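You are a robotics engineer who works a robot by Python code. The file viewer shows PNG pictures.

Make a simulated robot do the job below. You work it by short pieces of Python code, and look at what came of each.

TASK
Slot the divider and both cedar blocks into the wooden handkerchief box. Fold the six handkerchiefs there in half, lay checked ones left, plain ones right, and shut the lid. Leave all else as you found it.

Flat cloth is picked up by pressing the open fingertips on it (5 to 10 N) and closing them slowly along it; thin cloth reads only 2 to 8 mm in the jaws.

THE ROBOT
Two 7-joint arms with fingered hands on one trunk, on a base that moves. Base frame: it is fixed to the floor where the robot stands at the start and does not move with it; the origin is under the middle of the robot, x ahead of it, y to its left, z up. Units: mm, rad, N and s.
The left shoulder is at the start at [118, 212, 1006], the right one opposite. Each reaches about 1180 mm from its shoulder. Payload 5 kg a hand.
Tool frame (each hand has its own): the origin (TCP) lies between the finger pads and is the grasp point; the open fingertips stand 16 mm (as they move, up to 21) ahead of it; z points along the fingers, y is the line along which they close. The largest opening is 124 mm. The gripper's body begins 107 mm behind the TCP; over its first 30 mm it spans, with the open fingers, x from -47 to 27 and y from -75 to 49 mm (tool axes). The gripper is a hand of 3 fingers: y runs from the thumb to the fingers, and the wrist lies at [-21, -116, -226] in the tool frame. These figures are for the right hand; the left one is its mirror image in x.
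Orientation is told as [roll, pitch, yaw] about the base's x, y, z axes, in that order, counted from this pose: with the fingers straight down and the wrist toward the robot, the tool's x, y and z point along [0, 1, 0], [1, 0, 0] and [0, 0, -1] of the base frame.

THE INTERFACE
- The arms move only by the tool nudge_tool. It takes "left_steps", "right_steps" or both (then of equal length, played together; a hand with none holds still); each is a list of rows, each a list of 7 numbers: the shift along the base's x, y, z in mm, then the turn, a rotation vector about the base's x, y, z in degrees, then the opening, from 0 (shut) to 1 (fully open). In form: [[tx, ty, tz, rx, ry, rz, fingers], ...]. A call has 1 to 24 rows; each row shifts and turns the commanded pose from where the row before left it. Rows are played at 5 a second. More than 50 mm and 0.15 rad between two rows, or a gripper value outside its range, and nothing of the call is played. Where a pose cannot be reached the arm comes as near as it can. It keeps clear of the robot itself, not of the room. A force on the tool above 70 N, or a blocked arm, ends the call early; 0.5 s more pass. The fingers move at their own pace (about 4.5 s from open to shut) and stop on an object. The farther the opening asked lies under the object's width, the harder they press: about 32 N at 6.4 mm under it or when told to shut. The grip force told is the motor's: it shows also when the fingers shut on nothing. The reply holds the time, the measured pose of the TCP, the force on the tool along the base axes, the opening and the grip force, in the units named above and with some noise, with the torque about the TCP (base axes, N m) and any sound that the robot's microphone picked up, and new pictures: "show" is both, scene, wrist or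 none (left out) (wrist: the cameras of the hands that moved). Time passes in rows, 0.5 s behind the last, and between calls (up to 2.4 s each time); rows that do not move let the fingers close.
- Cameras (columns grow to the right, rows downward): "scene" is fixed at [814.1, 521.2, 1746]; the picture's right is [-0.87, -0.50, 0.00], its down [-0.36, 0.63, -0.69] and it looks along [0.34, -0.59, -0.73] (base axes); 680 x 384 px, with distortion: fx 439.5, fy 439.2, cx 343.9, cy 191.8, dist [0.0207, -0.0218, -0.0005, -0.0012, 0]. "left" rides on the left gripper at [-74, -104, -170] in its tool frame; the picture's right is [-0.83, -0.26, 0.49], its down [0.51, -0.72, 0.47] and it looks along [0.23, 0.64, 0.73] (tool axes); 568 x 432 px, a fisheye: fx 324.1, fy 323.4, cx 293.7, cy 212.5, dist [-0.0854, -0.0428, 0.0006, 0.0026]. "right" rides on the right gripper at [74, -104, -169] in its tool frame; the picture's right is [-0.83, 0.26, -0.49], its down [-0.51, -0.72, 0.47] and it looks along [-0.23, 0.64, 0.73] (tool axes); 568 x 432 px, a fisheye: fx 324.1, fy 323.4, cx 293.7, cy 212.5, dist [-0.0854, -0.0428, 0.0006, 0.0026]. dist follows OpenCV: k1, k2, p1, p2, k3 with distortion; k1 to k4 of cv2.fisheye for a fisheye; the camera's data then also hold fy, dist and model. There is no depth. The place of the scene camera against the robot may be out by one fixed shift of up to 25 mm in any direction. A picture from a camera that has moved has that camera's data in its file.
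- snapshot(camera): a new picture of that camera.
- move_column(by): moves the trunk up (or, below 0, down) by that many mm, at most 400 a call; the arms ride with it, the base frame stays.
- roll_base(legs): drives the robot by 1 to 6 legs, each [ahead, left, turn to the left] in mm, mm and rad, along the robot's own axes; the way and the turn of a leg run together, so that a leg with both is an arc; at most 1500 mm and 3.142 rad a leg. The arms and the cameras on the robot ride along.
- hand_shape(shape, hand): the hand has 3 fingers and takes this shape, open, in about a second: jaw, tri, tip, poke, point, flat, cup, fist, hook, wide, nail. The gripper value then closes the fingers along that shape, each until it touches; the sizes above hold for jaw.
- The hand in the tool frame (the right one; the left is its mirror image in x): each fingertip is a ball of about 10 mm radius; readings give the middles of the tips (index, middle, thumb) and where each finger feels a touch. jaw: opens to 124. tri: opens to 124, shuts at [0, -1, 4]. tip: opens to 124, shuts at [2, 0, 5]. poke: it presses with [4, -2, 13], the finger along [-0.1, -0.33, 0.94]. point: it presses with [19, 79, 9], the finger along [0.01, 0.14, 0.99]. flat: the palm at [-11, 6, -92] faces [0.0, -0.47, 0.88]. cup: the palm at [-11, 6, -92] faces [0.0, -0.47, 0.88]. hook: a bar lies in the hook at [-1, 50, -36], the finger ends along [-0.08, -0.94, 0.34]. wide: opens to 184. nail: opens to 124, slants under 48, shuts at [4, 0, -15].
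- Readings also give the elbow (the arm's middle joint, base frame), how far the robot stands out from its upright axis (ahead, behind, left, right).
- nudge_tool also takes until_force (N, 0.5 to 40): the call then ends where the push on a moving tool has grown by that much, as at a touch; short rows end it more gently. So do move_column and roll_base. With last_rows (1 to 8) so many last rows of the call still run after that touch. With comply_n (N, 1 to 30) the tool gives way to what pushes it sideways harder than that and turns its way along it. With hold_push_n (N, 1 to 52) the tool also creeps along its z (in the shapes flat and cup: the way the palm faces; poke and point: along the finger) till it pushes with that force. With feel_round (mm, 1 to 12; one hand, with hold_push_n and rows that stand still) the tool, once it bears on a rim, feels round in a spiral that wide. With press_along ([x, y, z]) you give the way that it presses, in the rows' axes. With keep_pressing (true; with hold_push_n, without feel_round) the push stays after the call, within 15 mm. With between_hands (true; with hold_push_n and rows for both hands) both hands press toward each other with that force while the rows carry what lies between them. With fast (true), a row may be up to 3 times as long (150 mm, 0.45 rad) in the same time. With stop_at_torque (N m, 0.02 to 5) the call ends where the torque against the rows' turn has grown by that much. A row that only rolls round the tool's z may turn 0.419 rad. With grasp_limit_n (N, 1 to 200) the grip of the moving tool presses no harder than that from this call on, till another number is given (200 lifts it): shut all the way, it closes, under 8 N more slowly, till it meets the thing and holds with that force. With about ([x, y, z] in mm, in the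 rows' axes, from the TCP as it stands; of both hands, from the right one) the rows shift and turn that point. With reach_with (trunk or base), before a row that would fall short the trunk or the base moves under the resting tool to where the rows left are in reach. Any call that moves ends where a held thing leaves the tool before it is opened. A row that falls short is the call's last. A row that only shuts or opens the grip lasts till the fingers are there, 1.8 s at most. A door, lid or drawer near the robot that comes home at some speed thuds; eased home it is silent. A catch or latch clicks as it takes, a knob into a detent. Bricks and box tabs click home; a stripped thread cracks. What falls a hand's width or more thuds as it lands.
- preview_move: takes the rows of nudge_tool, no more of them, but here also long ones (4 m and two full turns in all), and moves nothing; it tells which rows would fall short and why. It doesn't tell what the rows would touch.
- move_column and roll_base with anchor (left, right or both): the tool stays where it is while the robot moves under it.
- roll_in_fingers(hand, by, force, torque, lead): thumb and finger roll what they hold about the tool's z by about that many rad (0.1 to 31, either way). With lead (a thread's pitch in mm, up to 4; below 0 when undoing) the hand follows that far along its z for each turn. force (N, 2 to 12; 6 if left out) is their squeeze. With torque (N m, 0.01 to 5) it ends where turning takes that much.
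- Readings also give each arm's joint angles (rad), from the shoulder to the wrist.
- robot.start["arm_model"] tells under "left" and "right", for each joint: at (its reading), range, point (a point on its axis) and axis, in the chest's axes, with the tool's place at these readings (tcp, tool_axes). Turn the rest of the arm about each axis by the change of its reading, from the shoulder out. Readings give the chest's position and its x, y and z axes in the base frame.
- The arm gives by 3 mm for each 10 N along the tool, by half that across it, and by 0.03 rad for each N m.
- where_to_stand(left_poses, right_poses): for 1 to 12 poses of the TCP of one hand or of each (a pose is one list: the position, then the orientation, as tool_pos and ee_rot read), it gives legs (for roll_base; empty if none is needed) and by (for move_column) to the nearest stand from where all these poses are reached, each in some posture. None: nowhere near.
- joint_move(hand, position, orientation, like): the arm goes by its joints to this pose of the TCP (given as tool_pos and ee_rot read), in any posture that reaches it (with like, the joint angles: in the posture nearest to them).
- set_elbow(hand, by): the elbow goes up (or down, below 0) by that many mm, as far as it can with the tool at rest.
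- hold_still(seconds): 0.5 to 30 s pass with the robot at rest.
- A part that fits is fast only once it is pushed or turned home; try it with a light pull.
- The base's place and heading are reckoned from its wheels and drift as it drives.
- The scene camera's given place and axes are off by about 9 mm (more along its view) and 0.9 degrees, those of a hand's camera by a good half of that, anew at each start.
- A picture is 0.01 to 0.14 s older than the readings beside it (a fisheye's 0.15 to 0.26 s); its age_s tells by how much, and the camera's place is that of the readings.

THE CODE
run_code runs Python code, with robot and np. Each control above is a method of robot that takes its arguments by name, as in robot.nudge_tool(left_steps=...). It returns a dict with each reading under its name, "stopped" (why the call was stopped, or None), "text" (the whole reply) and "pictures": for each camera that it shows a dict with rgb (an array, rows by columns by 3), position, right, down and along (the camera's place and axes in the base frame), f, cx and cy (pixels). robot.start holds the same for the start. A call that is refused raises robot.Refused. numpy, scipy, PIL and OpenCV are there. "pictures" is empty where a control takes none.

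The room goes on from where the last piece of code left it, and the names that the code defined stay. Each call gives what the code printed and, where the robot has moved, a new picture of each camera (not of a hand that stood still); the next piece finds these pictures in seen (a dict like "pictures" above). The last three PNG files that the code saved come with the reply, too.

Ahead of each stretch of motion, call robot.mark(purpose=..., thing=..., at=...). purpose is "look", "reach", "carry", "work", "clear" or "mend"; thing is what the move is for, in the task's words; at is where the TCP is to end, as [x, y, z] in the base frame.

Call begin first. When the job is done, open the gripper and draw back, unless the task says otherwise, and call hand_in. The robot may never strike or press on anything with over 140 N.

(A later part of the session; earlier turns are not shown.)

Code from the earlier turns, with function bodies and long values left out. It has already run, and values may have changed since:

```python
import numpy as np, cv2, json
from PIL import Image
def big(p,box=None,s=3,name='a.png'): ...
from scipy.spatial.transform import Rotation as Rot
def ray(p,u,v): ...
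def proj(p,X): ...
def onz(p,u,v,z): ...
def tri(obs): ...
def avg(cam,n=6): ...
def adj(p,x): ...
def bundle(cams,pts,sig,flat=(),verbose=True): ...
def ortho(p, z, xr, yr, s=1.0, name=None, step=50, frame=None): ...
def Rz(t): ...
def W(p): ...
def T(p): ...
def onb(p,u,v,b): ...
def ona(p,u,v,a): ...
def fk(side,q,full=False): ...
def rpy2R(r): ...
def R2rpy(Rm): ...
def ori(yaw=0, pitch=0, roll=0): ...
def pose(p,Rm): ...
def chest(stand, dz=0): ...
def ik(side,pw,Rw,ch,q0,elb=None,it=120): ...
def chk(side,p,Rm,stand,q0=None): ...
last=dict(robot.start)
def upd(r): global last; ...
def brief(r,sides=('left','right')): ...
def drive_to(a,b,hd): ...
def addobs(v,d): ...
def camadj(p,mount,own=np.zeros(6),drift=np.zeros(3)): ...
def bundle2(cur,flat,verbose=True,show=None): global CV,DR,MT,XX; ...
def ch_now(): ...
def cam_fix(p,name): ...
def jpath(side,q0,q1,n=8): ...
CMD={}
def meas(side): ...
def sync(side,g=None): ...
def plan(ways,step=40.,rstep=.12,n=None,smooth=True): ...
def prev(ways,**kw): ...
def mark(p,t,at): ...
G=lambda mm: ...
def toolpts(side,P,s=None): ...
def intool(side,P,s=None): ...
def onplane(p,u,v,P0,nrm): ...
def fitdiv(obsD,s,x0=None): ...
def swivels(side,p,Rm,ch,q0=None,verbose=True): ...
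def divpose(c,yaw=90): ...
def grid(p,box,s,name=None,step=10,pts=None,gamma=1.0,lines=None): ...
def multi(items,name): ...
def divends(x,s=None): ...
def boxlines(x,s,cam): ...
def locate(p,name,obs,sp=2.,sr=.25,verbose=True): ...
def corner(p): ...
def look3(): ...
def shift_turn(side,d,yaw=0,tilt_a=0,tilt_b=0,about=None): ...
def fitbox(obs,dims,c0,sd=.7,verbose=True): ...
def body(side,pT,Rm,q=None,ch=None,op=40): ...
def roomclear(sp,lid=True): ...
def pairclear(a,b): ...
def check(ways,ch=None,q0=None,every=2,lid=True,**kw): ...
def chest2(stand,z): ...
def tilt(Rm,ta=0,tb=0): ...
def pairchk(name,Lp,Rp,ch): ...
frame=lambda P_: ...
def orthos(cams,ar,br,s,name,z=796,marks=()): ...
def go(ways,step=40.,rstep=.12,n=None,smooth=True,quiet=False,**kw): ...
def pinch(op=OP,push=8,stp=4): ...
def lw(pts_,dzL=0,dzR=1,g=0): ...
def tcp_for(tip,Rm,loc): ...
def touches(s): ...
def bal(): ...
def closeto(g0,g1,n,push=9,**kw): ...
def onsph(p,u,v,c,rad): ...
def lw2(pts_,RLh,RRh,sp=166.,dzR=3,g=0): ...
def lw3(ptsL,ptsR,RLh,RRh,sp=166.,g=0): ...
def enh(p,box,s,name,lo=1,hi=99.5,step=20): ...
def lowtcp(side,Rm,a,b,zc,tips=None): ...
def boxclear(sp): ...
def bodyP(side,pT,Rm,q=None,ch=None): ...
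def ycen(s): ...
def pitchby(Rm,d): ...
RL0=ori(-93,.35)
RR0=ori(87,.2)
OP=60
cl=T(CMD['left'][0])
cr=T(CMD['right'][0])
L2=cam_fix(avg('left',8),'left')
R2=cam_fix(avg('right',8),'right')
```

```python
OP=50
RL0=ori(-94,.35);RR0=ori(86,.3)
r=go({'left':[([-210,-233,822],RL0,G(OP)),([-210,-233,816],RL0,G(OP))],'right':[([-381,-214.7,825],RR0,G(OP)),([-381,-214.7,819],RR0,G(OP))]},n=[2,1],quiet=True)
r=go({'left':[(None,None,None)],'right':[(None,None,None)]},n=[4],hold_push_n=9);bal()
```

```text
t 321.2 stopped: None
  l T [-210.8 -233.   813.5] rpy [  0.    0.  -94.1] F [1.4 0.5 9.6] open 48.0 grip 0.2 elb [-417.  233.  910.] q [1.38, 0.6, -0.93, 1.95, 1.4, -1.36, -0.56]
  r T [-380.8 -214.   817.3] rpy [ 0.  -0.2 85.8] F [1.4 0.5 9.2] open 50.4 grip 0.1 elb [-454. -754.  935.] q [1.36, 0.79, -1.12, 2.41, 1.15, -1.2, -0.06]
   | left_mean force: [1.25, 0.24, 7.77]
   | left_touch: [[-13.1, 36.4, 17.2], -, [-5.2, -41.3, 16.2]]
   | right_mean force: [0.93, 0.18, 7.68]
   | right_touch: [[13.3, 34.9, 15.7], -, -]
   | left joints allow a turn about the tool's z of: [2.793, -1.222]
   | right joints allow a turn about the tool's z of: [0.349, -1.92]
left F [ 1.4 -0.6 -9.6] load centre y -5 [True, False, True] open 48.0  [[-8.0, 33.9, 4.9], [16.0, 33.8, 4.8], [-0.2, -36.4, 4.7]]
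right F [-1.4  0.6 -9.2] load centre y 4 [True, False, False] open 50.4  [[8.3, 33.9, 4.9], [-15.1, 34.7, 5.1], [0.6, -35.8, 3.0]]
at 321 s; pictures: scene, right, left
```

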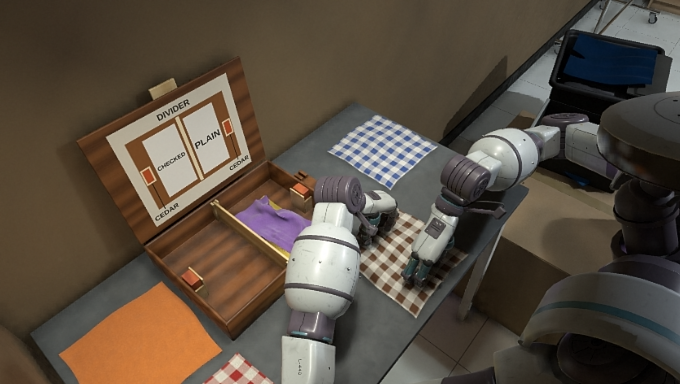

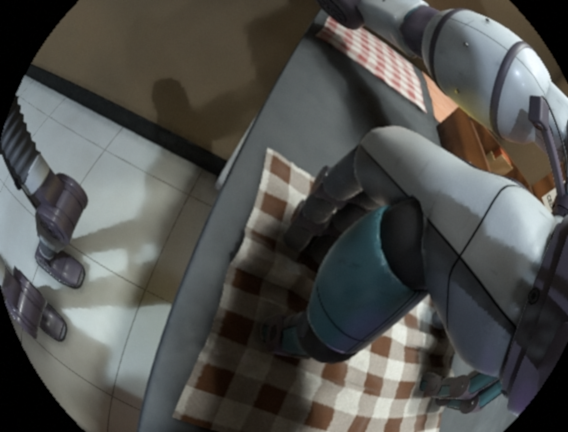

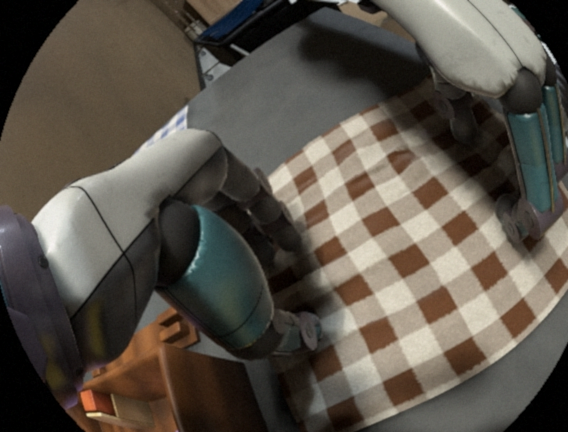

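```python
mark('work','brown checked handkerchief: pinch its midline',[-381,-215,817])
def look2(ar=(-450,-150),br=(-380,-70),zl=797,zr=800,s=2.5):
    global L2,R2
    L2=cam_fix(avg('left',8),'left');R2=cam_fix(avg('right',8),'right')
    multi([(L2,(230,90,568,370),2.4,dict(step=40,gamma=.7)),(R2,(200,170,520,432),2.4,dict(step=40,gamma=.7))],'m.png')
    Image.fromarray(np.hstack([ortho(L2,zl,ar,br,s,None,frame=frame),ortho(R2,zr,ar,br,s,None,frame=frame)])).save('o.png')
r=closeto(50,14,8);brief(r);bal();look2()
```

```text
t 325.7 stopped: None
  l T [-211.  -233.4  813.1] rpy [  0.1  -0.1 -94.1] F [-0.7  0.2 13. ] open 12.1 grip 0.1 elb [-417.  233.  910.] q [1.38, 0.6, -0.93, 1.95, 1.4, -1.36, -0.57]
  r T [-380.7 -213.7  816.8] rpy [-0.1  0.  85.8] F [ 1.9 -0.2 12.1] open 13.4 grip 0.1 elb [-453. -752.  935.] q [1.36, 0.78, -1.13, 2.4, 1.15, -1.21, -0.06]
   | left_mean force: [0.41, -0.36, 8.87]
   | left_touch: [[-13.7, 13.7, 15.9], -, [-5.0, -20.3, 15.7]]
   | right_mean force: [0.5, 0.14, 8.89]
   | right_touch: [[13.3, 13.2, 15.8], -, [4.9, -18.7, 14.8]]
   | left joints allow a turn about the tool's z of: [2.793, -1.222]
   | right joints allow a turn about the tool's z of: [0.349, -1.92]
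left F [ -0.7  -0.1 -13. ] load centre y -0 [True, False, True] open 12.1  [[-9.1, 14.4, 4.9], [16.6, 17.0, 4.7], [0.1, -14.8, 3.2]]
right F [ -1.9  -0.  -12.1] load centre y -2 [True, False, True] open 13.4  [[7.9, 13.9, 4.3], [-14.8, 15.9, 5.1], [0.5, -15.1, 3.6]]
at 327 s; pictures: scene, right, left, m.png, o.png
```

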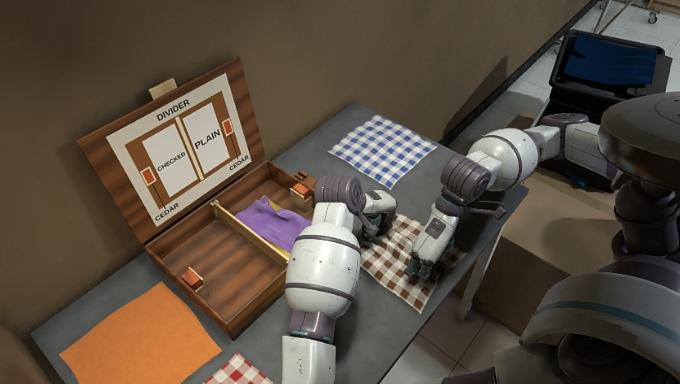

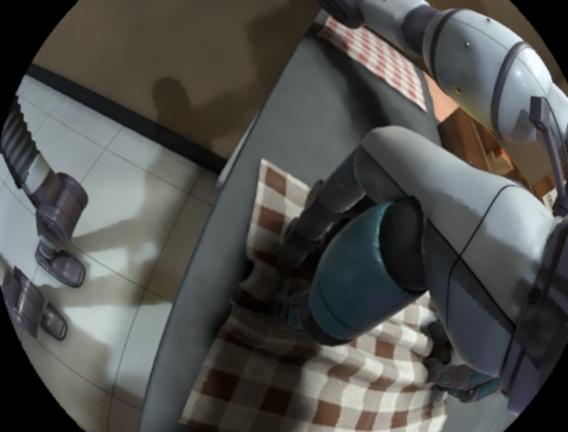

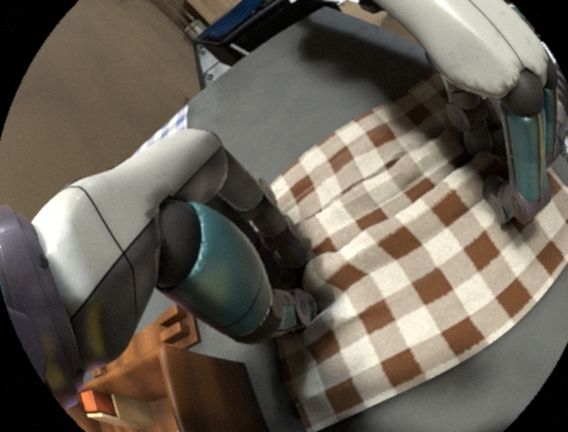

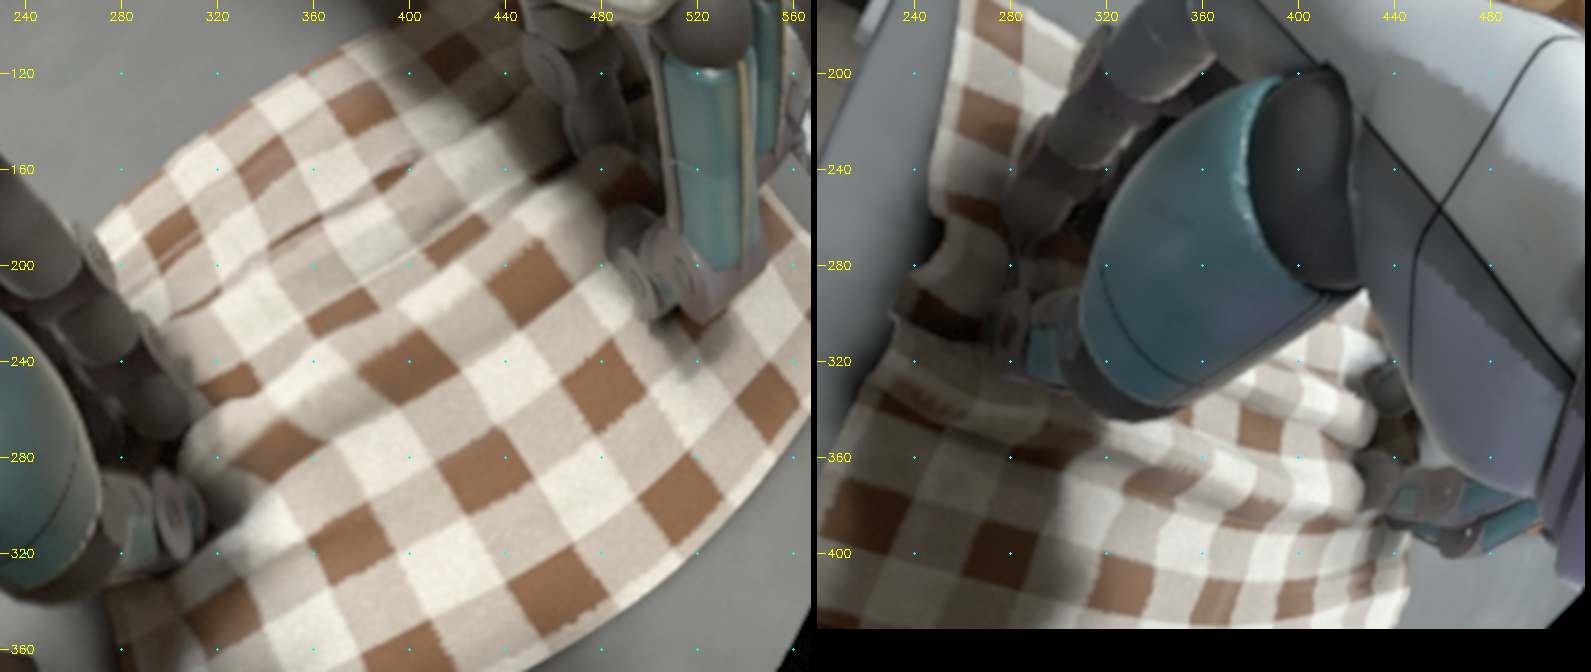

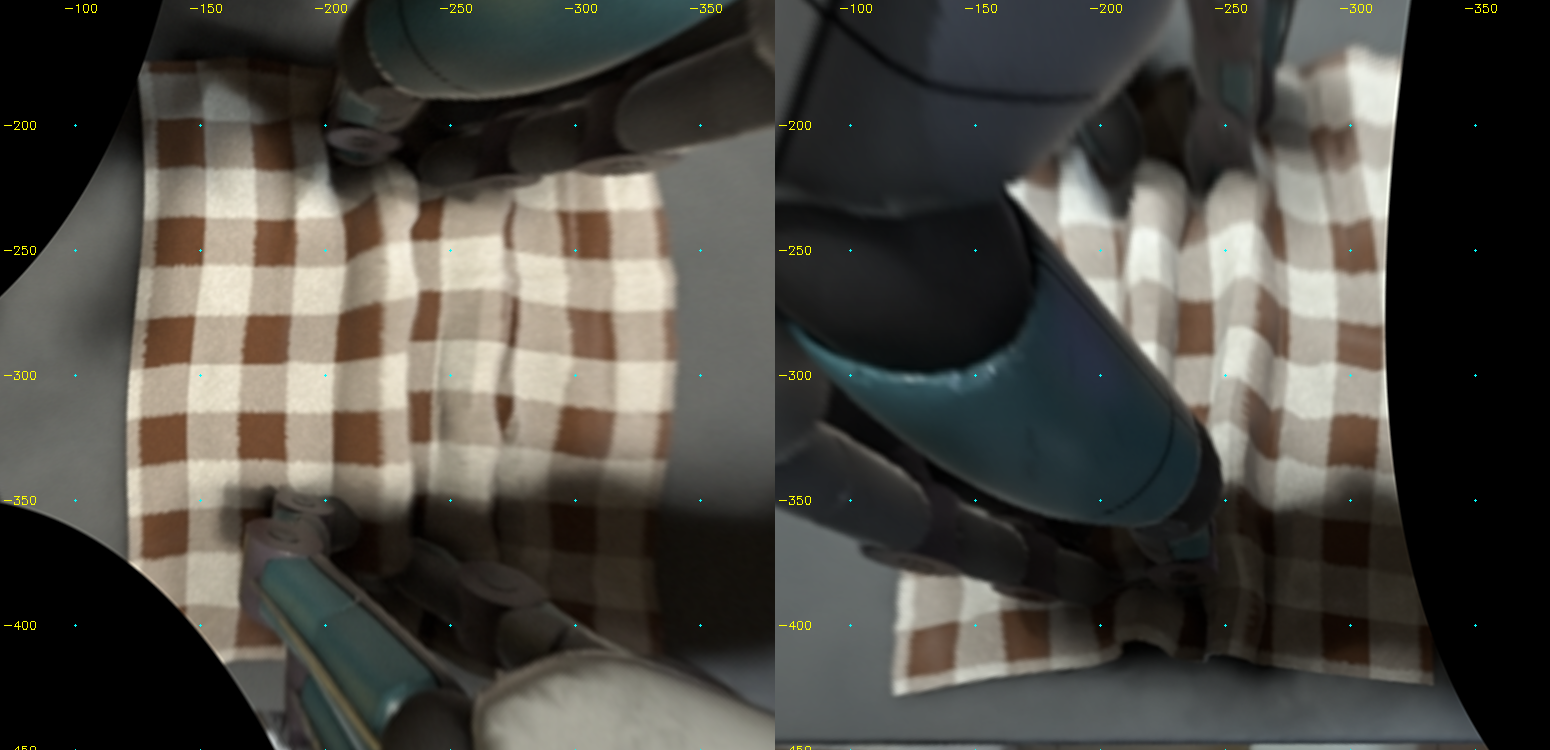

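```python
r=go({'left':[(None,None,G(14))],'right':[(None,None,G(14))]},n=[3],hold_push_n=4,quiet=True);bal()
r=go({'left':[(None,None,0)],'right':[(None,None,0)]},n=[3],hold_push_n=4,grasp_limit_n=7.5);bal()
cl=T(CMD['left'][0]);cr=T(CMD['right'][0])
mark('carry','brown checked handkerchief',[-83,120,830])
r=go({'left':[(cl+[0,0,4],None,0),(cl+[0,0,28],None,0)],'right':[(cr+[0,0,4],None,0),(cr+[0,0,28],None,0)]},n=[3,4]);bal();look2()
```

```text
left F [-0.2 -0.  -4.6] load centre y 19 [True, False, False] open 11.8  [[-7.9, 14.4, 3.8], [15.6, 12.5, 4.4], [-1.7, -12.1, 1.5]]
right F [-0.3 -1.4 -3.3] load centre y 7 [True, False, False] open 12.1  [[9.2, 18.5, 6.2], [-15.8, 16.5, 5.6], [-0.5, -20.8, 4.7]]
t 330.1 stopped: None
  l T [-211.2 -233.3  811.7] rpy [ -0.1  -0.1 -94.1] F [1.2 0.2 4.7] open 6.2 grip 7.6 elb [-418.  233.  909.] q [1.38, 0.6, -0.93, 1.95, 1.4, -1.36, -0.57]
  r T [-380.  -214.   818.2] rpy [-0.1  0.  85.9] F [1.8 0.4 5.2] open 0.0 grip 7.6 elb [-452. -752.  935.] q [1.36, 0.78, -1.12, 2.41, 1.15, -1.21, -0.06]
   | left_mean force: [0.0, 0.66, 4.2]
   | right_mean force: [1.96, 0.27, 4.31]
   | left joints allow a turn about the tool's z of: [2.793, -1.222]
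   | right joints allow a turn about the tool's z of: [0.349, -1.92]
left F [ 1.2 -0.3 -4.7] load centre y 19 [False, False, False] open 6.2  [[-8.0, 10.1, 3.8], [15.1, 7.7, 1.9], [-0.2, -6.9, 0.8]]
right F [-1.7  0.6 -5.2] load centre y -7 [False, False, False] open 0.0  [[9.0, 5.3, 5.7], [-15.8, 3.4, 5.4], [0.3, -8.0, 5.4]]
t 331.5 stopped: stopped in row 6 (left hand): the held thing left the tool; the commanded pose is now the measured one
  l T [-210.4 -232.6  828.6] rpy [  0.    0.  -94.1] F [ 0.4  0.2 -0.2] open 3.6 grip 0.1 elb [-412.  233.  915.] q [1.4, 0.6, -0.92, 1.96, 1.41, -1.38, -0.55]
  r T [-380.1 -214.9  835.2] rpy [ 0.   0.1 85.9] F [ 0.4 -0.1  0.5] open 0.0 grip 6.9 elb [-446. -751.  942.] q [1.39, 0.78, -1.1, 2.42, 1.18, -1.23, -0.04]
   | left joints allow a turn about the tool's z of: [2.793, -1.222]
   | right joints allow a turn about the tool's z of: [0.349, -1.92]
   | stopped in row 6 (left hand): the held thing left the tool; the commanded pose is now the measured one
left F [ 0.4 -0.2  0.2] load centre y nan [False, False, False] open 3.6  [[-8.1, 10.2, 3.2], [14.6, 8.2, 2.8], [-0.1, -8.1, 3.2]]
right F [-0.4 -0.1 -0.5] load centre y nan [False, False, False] open 0.0  [[9.0, 5.3, 5.7], [-15.8, 3.4, 5.4], [0.3, -8.0, 5.4]]
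at 331 s; pictures: scene, right, left, m.png, o.png
```

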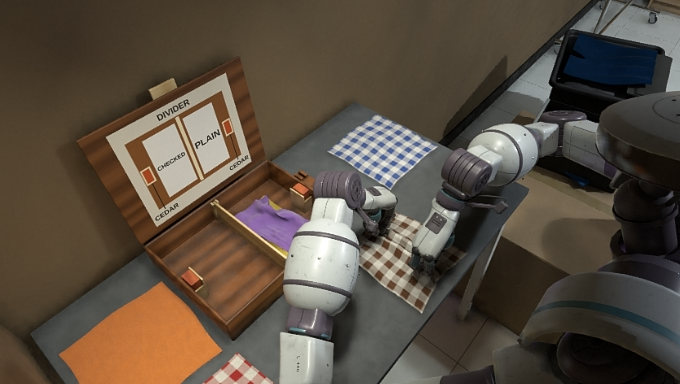

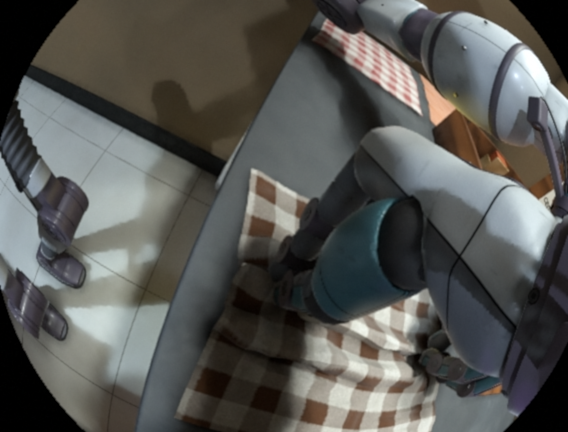

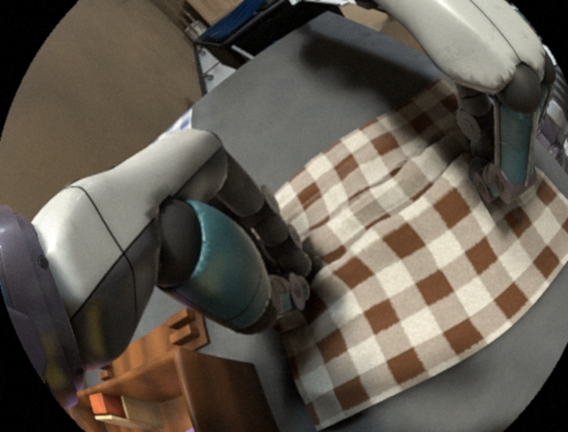

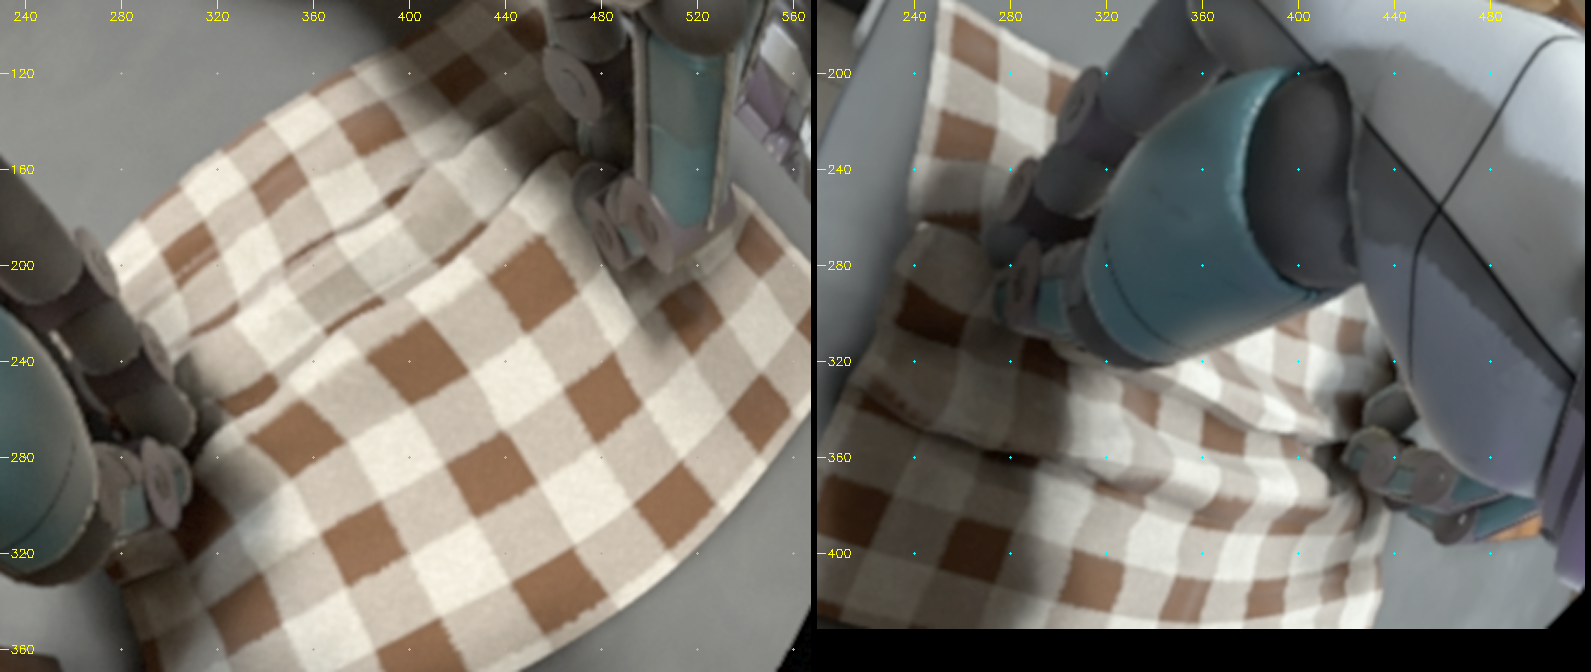

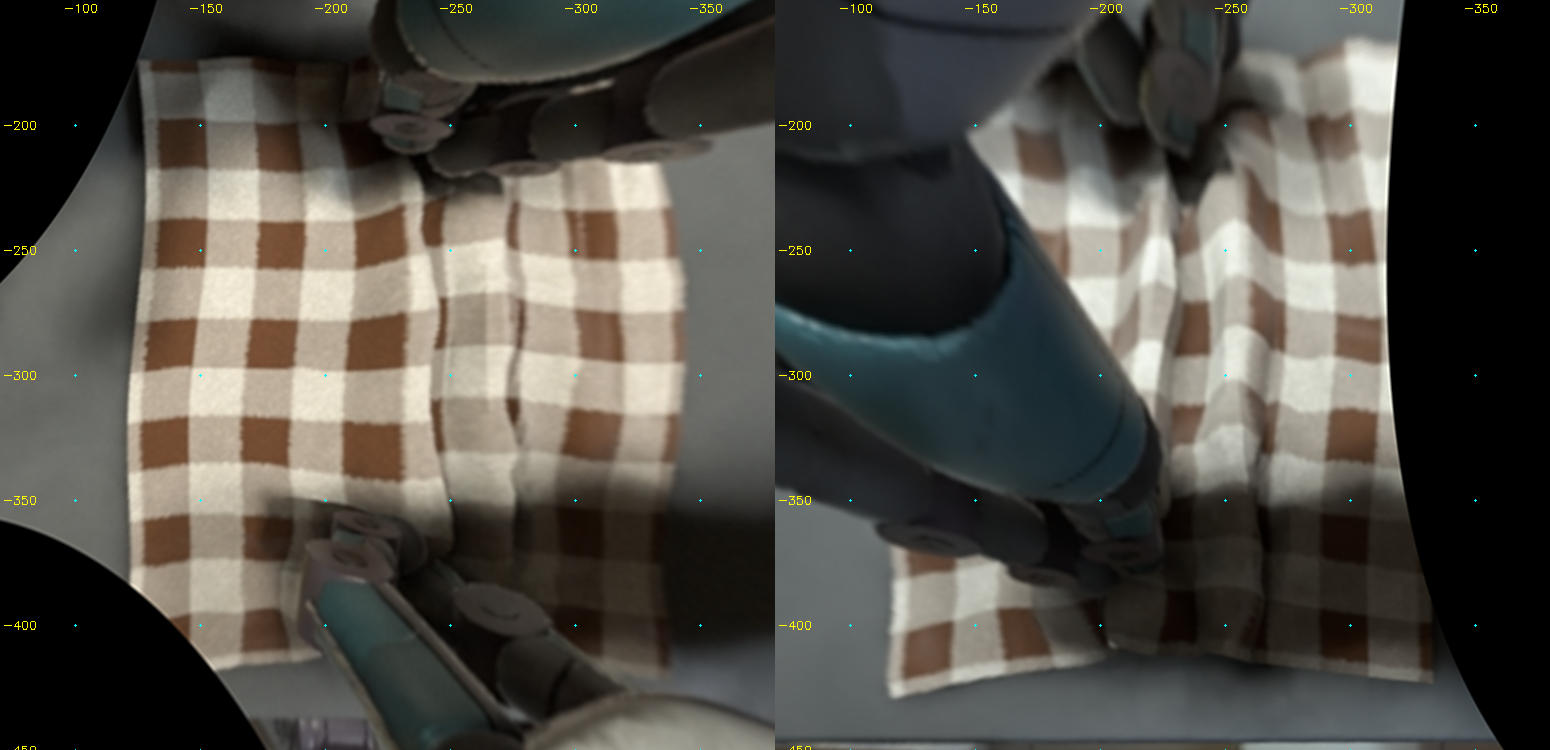

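```python
RLd=ori(-92,-11);RRd=ori(88,11)
pL=tcp_for([-213,-322,810],RLd,[4,30,5]);pR=tcp_for([-383,-316,812],RRd,[0,-31,4]);print(pL,pR)
sync('left',0);sync('right',0)
cl=T(CMD['left'][0]);cr=T(CMD['right'][0])
mark('mend','brown checked handkerchief: draw it flat by its right edge',pR+[0,-48,0])
wy={'left':[(cl,None,G(20)),(cl+[0,-8,16],None,G(40)),(pL+[0,0,20],RLd,G(40)),(pL+[0,0,2],RLd,G(40))],'right':[(cr,None,G(20)),(cr+[0,-8,16],None,G(40)),(pR+[0,0,20],RRd,G(40)),(pR+[0,0,2],RRd,G(40))]}
w2={'left':wy['left']+[(pL+[0,-48,0],RLd,G(40))],'right':wy['right']+[(pR+[0,-48,0],RRd,G(40))]}
check(w2,step=20,every=3);_=prev(w2,step=20)
```

```text
[-216.  -293.4  820.6] [-382.  -286.4  821.8]
0 (83, 11, 7) l e0 elb[-412, 233, 916] {} | r e0 elb[-446, -751, 942] {}
3 (84, 11, 7) l e0 elb[-375, 192, 928] {} | r e0 elb[-500, -810, 971] {}
6 (86, 11, 7) l e0 elb[-359, 163, 928] {} | r e0 elb[-552, -844, 985] {}
9 (86, 11, 7) l e0 elb[-344, 121, 925] {} | r e0 elb[-590, -874, 1024] {}
10 rows; every row is in reach
left fingertips at the last pose, as now bent (base frame): [[1043.0, -234.0, 814.0], [1066.0, -237.0, 815.0], [1055.0, -217.0, 819.0]]
right fingertips at the last pose, as now bent (base frame): [[883.0, -181.0, 817.0], [906.0, -188.0, 816.0], [889.0, -196.0, 815.0]]
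at 331 s; pictures: scene
```

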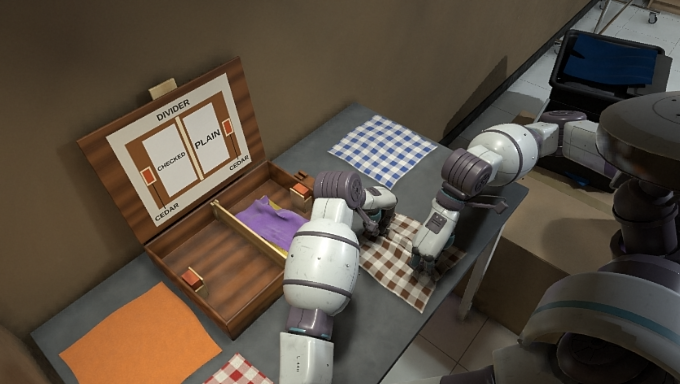

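```python
r=go(wy,step=20,n=[2,2,5,2],quiet=True,grasp_limit_n=200)
r=go({'left':[(None,None,None)],'right':[(None,None,None)]},n=[3],hold_push_n=6,press_along=[0,0,-1],quiet=True)
cl=T(CMD['left'][0]);cr=T(CMD['right'][0])
r=go({'left':[(cl+[0,-48,0],None,None)],'right':[(cr+[0,-50,0],None,None)]},step=7,hold_push_n=6,press_along=[0,0,-1],quiet=True);bal()
OP=84
RL0=ori(-92,.35);RR0=ori(88,.4)
cl=T(CMD['left'][0]);cr=T(CMD['right'][0])
mark('reach','brown checked handkerchief',[-382,-256,817])
r=go({'left':[(cl+[0,2,16],None,G(50)),([-211,-266,842],RL0,G(OP))],'right':[(cr+[0,2,16],None,G(50)),([-382,-256,845],RR0,G(OP))]},step=20,n=[2,6])
look2(br=(-410,-100))
```

```text
left F [ 1.  -6.6 -7.1] load centre y 45 [True, False, False] open 39.4  [[-9.6, 30.4, 4.9], [14.2, 29.5, 5.5], [0.6, -30.8, 2.7]]
right F [ 0.3  5.2 -5.8] load centre y -43 [False, False, True] open 41.4  [[8.1, 29.5, 4.6], [-14.8, 29.8, 5.2], [0.6, -31.8, 3.4]]
t 340.8 stopped: None
  l T [-211.4 -265.3  839.8] rpy [  0.1  -0.3 -92. ] F [0.4 0.3 0. ] open 80.6 grip 0.2 elb [-399.  207.  909.] q [1.4, 0.54, -0.92, 1.96, 1.36, -1.39, -0.46]
  r T [-381.9 -255.6  844.4] rpy [ 0.1 -0.7 88.1] F [0.4 0.2 0.2] open 83.3 grip 0.2 elb [-479. -788.  958.] q [1.35, 0.88, -1.03, 2.44, 1.3, -1.2, -0.16]
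   | left joints allow a turn about the tool's z of: [2.967, -1.222]
   | right joints allow a turn about the tool's z of: [0.175, -1.92]
at 341 s; pictures: scene, right, left, m.png, o.png
```

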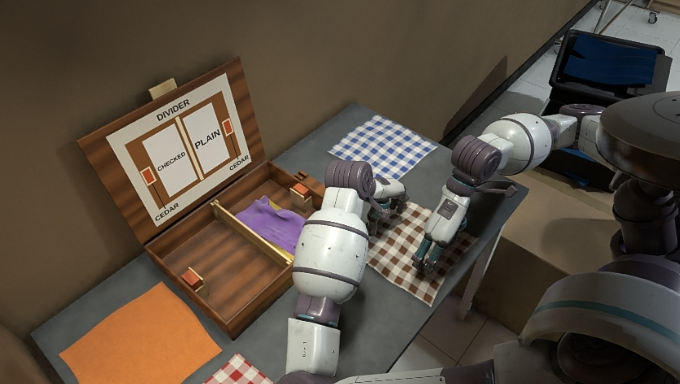

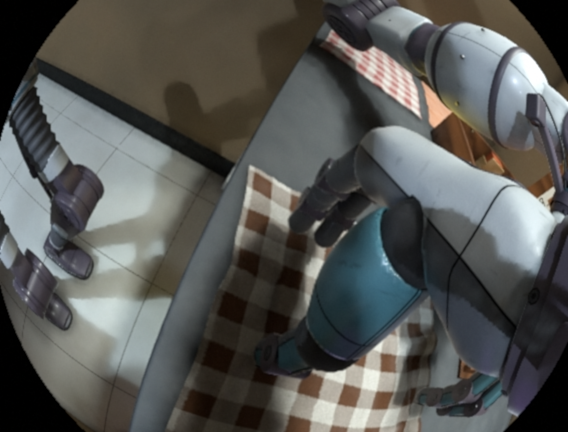

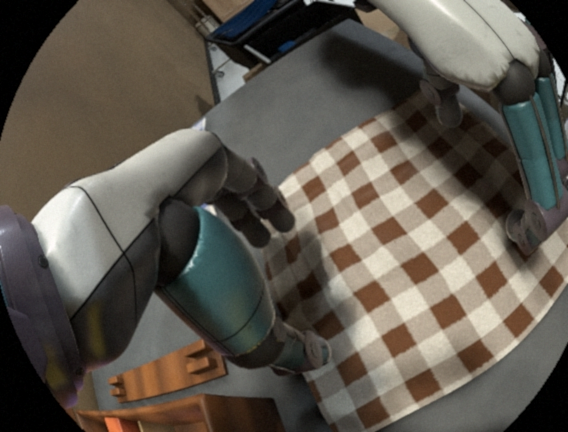

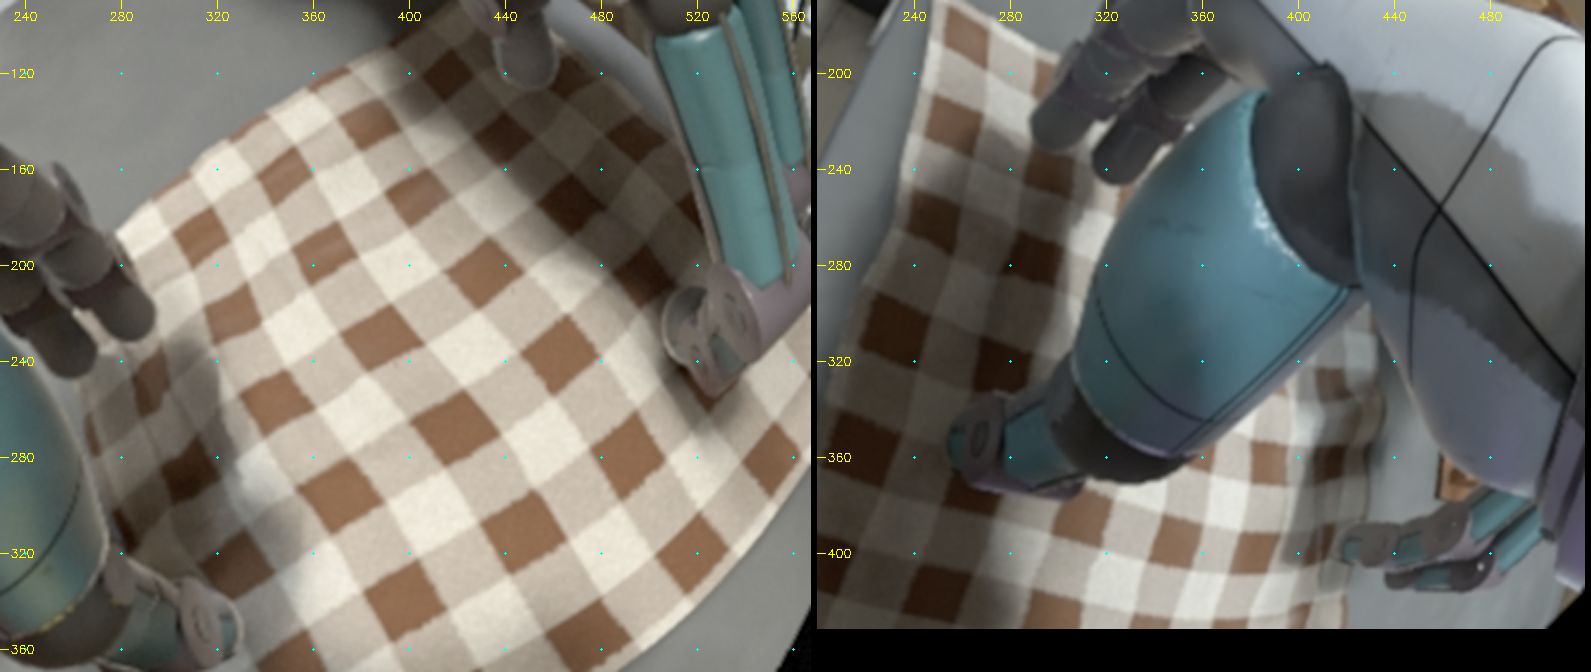

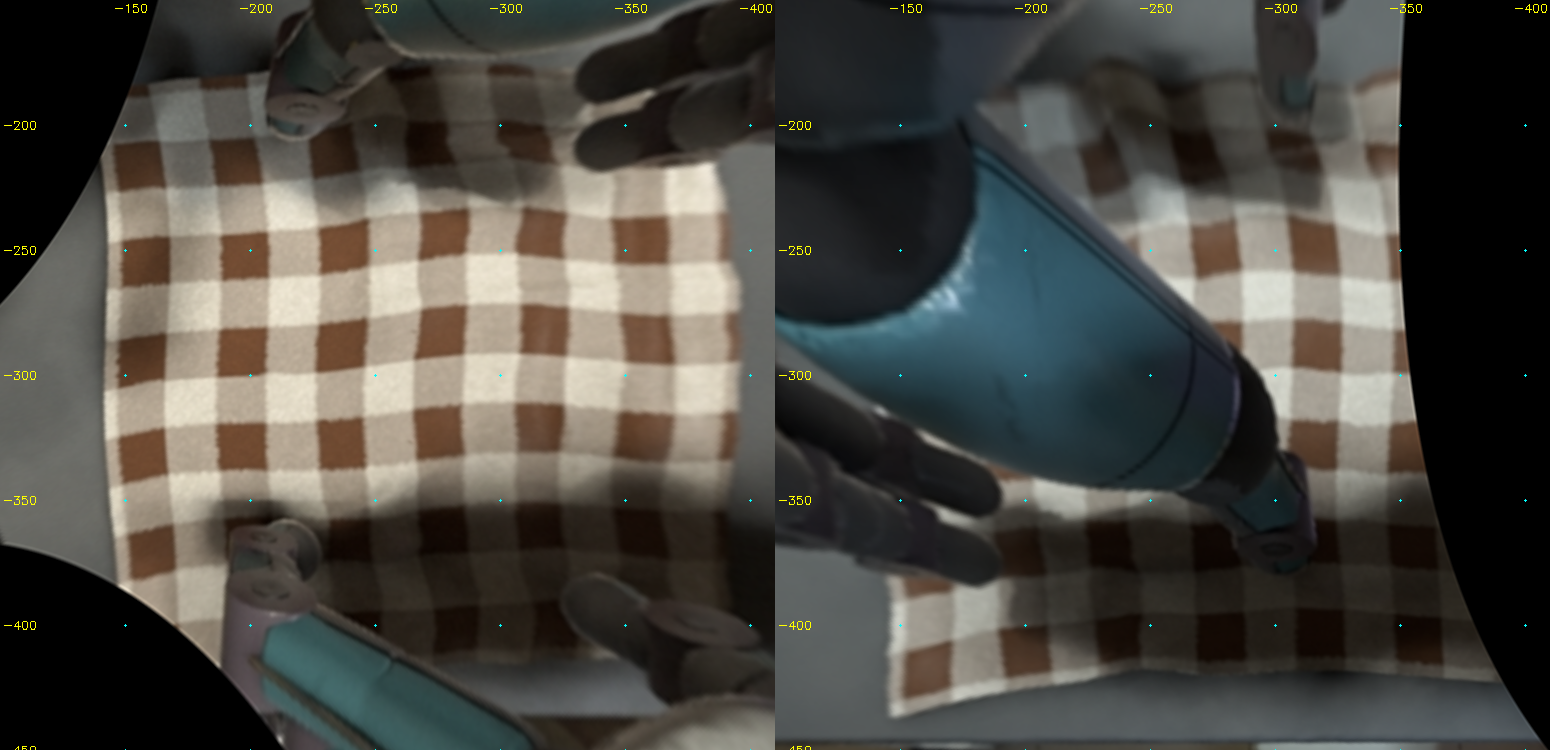

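```python
RL0=ori(-89,.35);RR0=ori(91,.4)
r=go({'left':[([-216,-265.3,815.5],RL0,G(OP))],'right':[([-380,-264.7,818.5],RR0,G(OP))]},step=10,quiet=True)
r=go({'left':[(None,None,None)],'right':[(None,None,None)]},n=[4],hold_push_n=14);bal()
```

```text
t 344.0 stopped: None
  l T [-216.3 -265.9  812.6] rpy [  0.5  -0.2 -89.3] F [-0.4  1.  13.9] open 83.5 grip 0.1 elb [-413.  212.  896.] q [1.36, 0.55, -0.94, 1.98, 1.29, -1.35, -0.44]
  r T [-381.1 -264.   816.6] rpy [-0.3 -0.8 90.9] F [ 0.7 -0.7 14.2] open 82.1 grip 0.1 elb [-493. -797.  956.] q [1.32, 0.91, -1.06, 2.41, 1.3, -1.16, -0.28]
   | left_mean force: [0.49, 0.1, 11.71]
   | right_mean force: [0.84, -0.9, 12.44]
   | right_touch: [-, [-10.3, 51.2, 15.9], [5.0, -59.9, 15.3]]
   | left joints allow a turn about the tool's z of: [2.967, -1.222]
   | right joints allow a turn about the tool's z of: [0.349, -1.92]
left F [ -0.3  -1.  -13.9] load centre y 6 [False, False, False] open 83.5  [[-8.8, 52.2, 5.0], [17.3, 50.2, 3.7], [0.8, -53.2, 4.0]]
right F [ -0.8  -0.5 -14.2] load centre y 5 [False, True, True] open 82.1  [[8.4, 51.9, 3.9], [-16.4, 50.4, 4.1], [-0.2, -52.7, 2.6]]
at 344 s; pictures: scene, right, left
```

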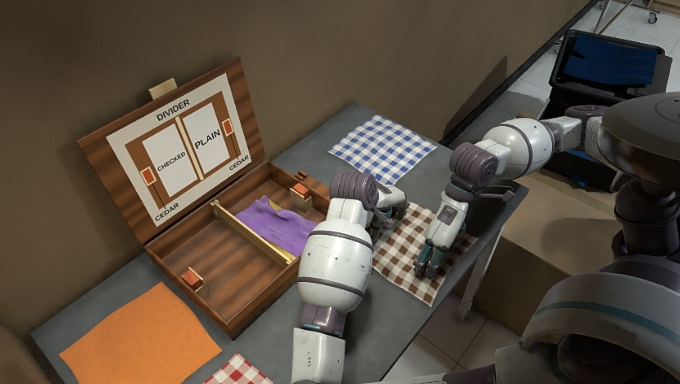

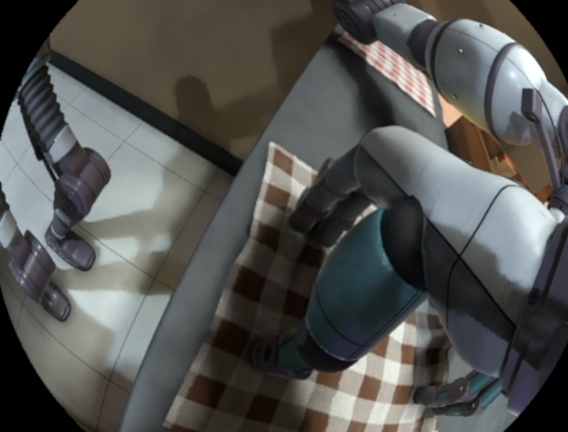

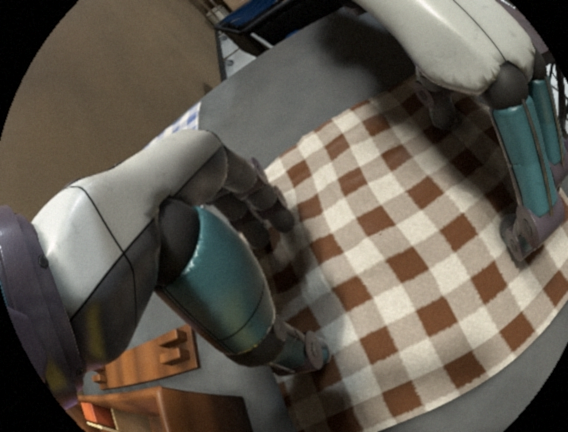

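```python
mark('work','brown checked handkerchief: pinch its midline',[-380,-265,817])
r=closeto(84,34,11,push=14);brief(r);bal();look2(br=(-410,-100))
```

```text
t 351.1 stopped: stopped in row 7 (right hand): the held thing left the tool; the commanded pose is now the measured one
  l T [-215.6 -267.9  813.4] rpy [  0.4  -0.8 -89.2] F [ 0.7 -1.5  3.1] open 52.6 grip 0.1 elb [-413.  211.  895.] q [1.36, 0.55, -0.93, 1.98, 1.3, -1.34, -0.44]
  r T [-380.7 -261.6  817. ] rpy [ 0.  -1.2 91. ] F [-0.4  3.3  9.9] open 48.4 grip 0.1 elb [-491. -795.  955.] q [1.32, 0.91, -1.06, 2.41, 1.31, -1.16, -0.28]
   | left_mean force: [0.21, -1.84, 13.52]
   | left_touch: [-, -, [-5.2, -43.6, 15.5]]
   | right_mean force: [0.44, 1.38, 13.26]
   | right_touch: [-, -, [5.8, -36.5, 16.1]]
   | left joints allow a turn about the tool's z of: [2.967, -1.222]
   | right joints allow a turn about the tool's z of: [0.349, -1.92]
   | stopped in row 7 (right hand): the held thing left the tool; the commanded pose is now the measured one
left F [ 0.7  1.6 -3.1] load centre y -18 [False, False, True] open 52.6  [[-7.9, 39.5, 5.2], [16.1, 38.0, 4.9], [0.6, -38.2, 3.6]]
right F [ 0.4  3.5 -9.8] load centre y -19 [False, False, True] open 48.4  [[9.0, 36.9, 5.3], [-16.2, 35.9, 4.4], [1.5, -31.8, 2.6]]
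at 352 s; pictures: scene, right, left, m.png, o.png
```

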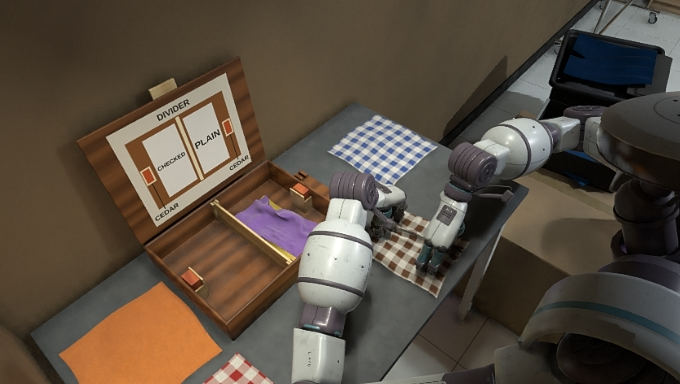

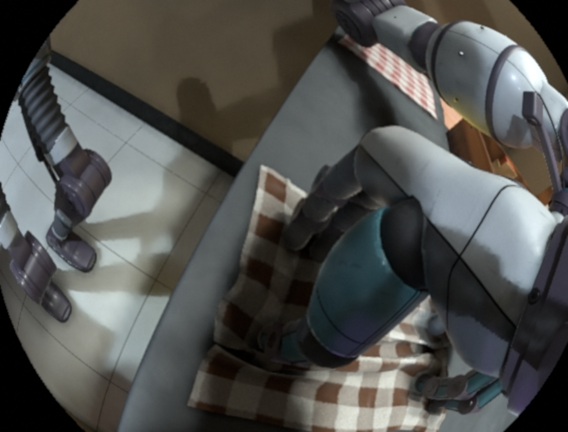

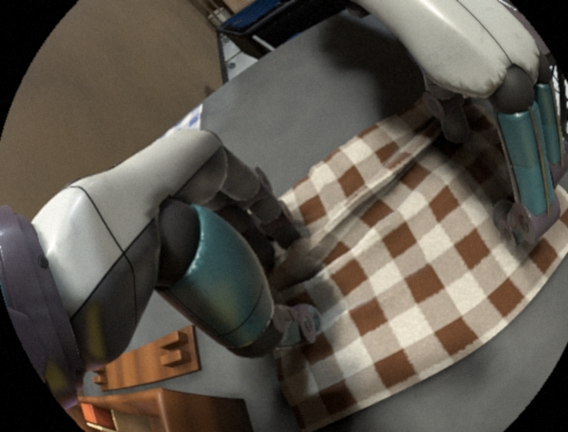

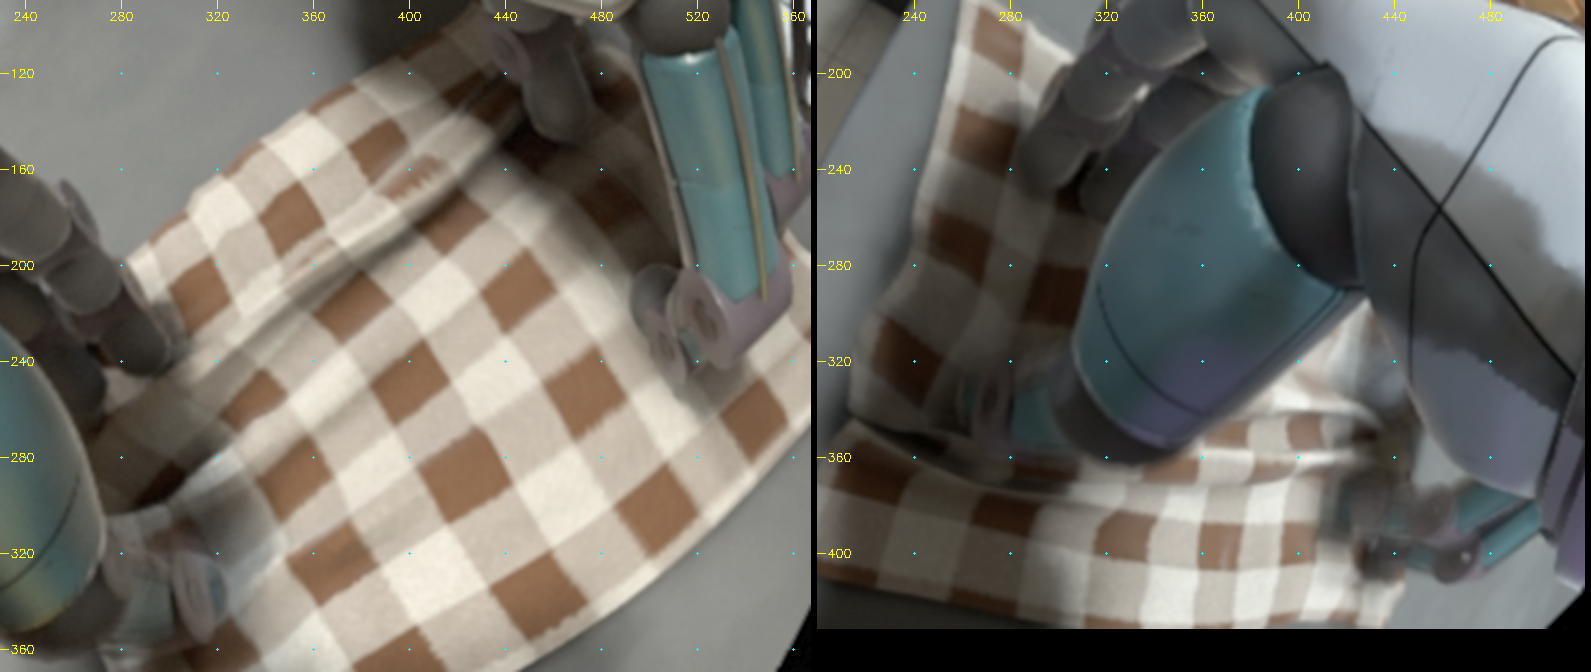

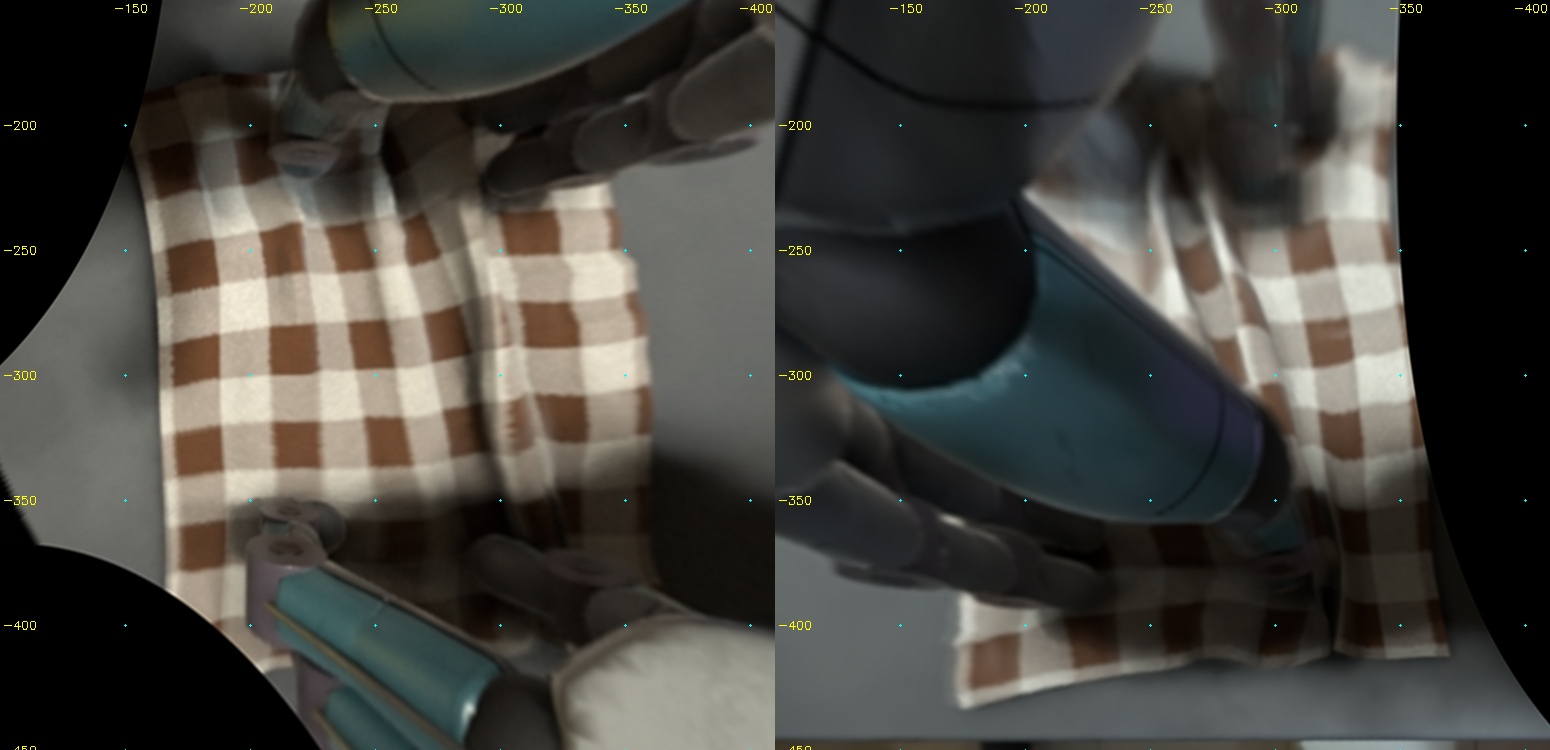

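```python
sync('left',G(50));sync('right',G(50))
RLd=ori(-89,-11);RRd=ori(91,11)
pL=tcp_for([-217,-330,810],RLd,[4,33,5]);pR=tcp_for([-380,-352,812],RRd,[0,-34,4]);print(pL,pR)
cl=T(CMD['left'][0]);cr=T(CMD['right'][0])
mark('mend','brown checked handkerchief: draw it flat by its right edge',pR+[0,-62,0])
wy={'left':[(cl+[0,0,24],None,G(50)),(pL+[0,0,22],RLd,G(46)),(pL+[0,0,2],RLd,G(46))],'right':[(cr+[0,0,24],None,G(50)),(pR+[0,0,22],RRd,G(46)),(pR+[0,0,2],RRd,G(46))]}
r=go(wy,step=20,n=[2,4,2],quiet=True)
r=go({'left':[(None,None,None)],'right':[(None,None,None)]},n=[3],hold_push_n=6,press_along=[0,0,-1],quiet=True)
cl=T(CMD['left'][0]);cr=T(CMD['right'][0])
r=go({'left':[(cl+[0,-74,0],None,None)],'right':[(cr+[0,-60,0],None,None)]},step=8,hold_push_n=6,press_along=[0,0,-1],quiet=True);bal()
OP=44
RL0=ori(-89,-3.5);RR0=ori(91,4)
cl=T(CMD['left'][0]);cr=T(CMD['right'][0])
mark('reach','brown checked handkerchief',[-380,-320,817])
r=go({'left':[(cl+[0,2,16],None,G(OP)),([-216,-315,840],RL0,G(OP))],'right':[(cr+[0,2,16],None,G(OP)),([-380,-320,843],RR0,G(OP))]},step=20,n=[2,4])
look2(br=(-460,-150))
```

```text
[-221.5 -298.6  821.2] [-380.6 -319.4  822.4]
left F [ 0.1 -5.6 -6.7] load centre y 36 [True, False, False] open 46.0  [[-7.3, 33.4, 5.0], [14.8, 33.0, 5.7], [0.8, -34.5, 3.8]]
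right F [-0.2  5.1 -6.5] load centre y -42 [False, False, True] open 46.6  [[9.1, 31.2, 4.4], [-15.0, 31.2, 3.2], [1.0, -32.6, 3.5]]
t 358.8 stopped: stopped in row 3 (right hand): the held thing left the tool; the commanded pose is now the measured one
  l T [-221.6 -366.4  835. ] rpy [ -0.2  10.1 -89. ] F [0.4 0.2 0.1] open 44.5 grip 0.0 elb [-341.   97.  918.] q [1.51, 0.3, -1.07, 1.87, 1.17, -1.52, -0.23]
  r T [-379.5 -374.9  837.8] rpy [  0.2 -10.   90.9] F [ 0.4 -0.2  0.4] open 42.1 grip 0.0 elb [-614. -889. 1049.] q [1.14, 1.28, -0.87, 2.39, 1.74, -0.91, -0.74]
   | left joints allow a turn about the tool's z of: [2.967, -1.396]
   | right joints allow a turn about the tool's z of: [0.349, -2.094]
   | stopped in row 3 (right hand): the held thing left the tool; the commanded pose is now the measured one
at 359 s; pictures: scene, right, left, m.png, o.png
```

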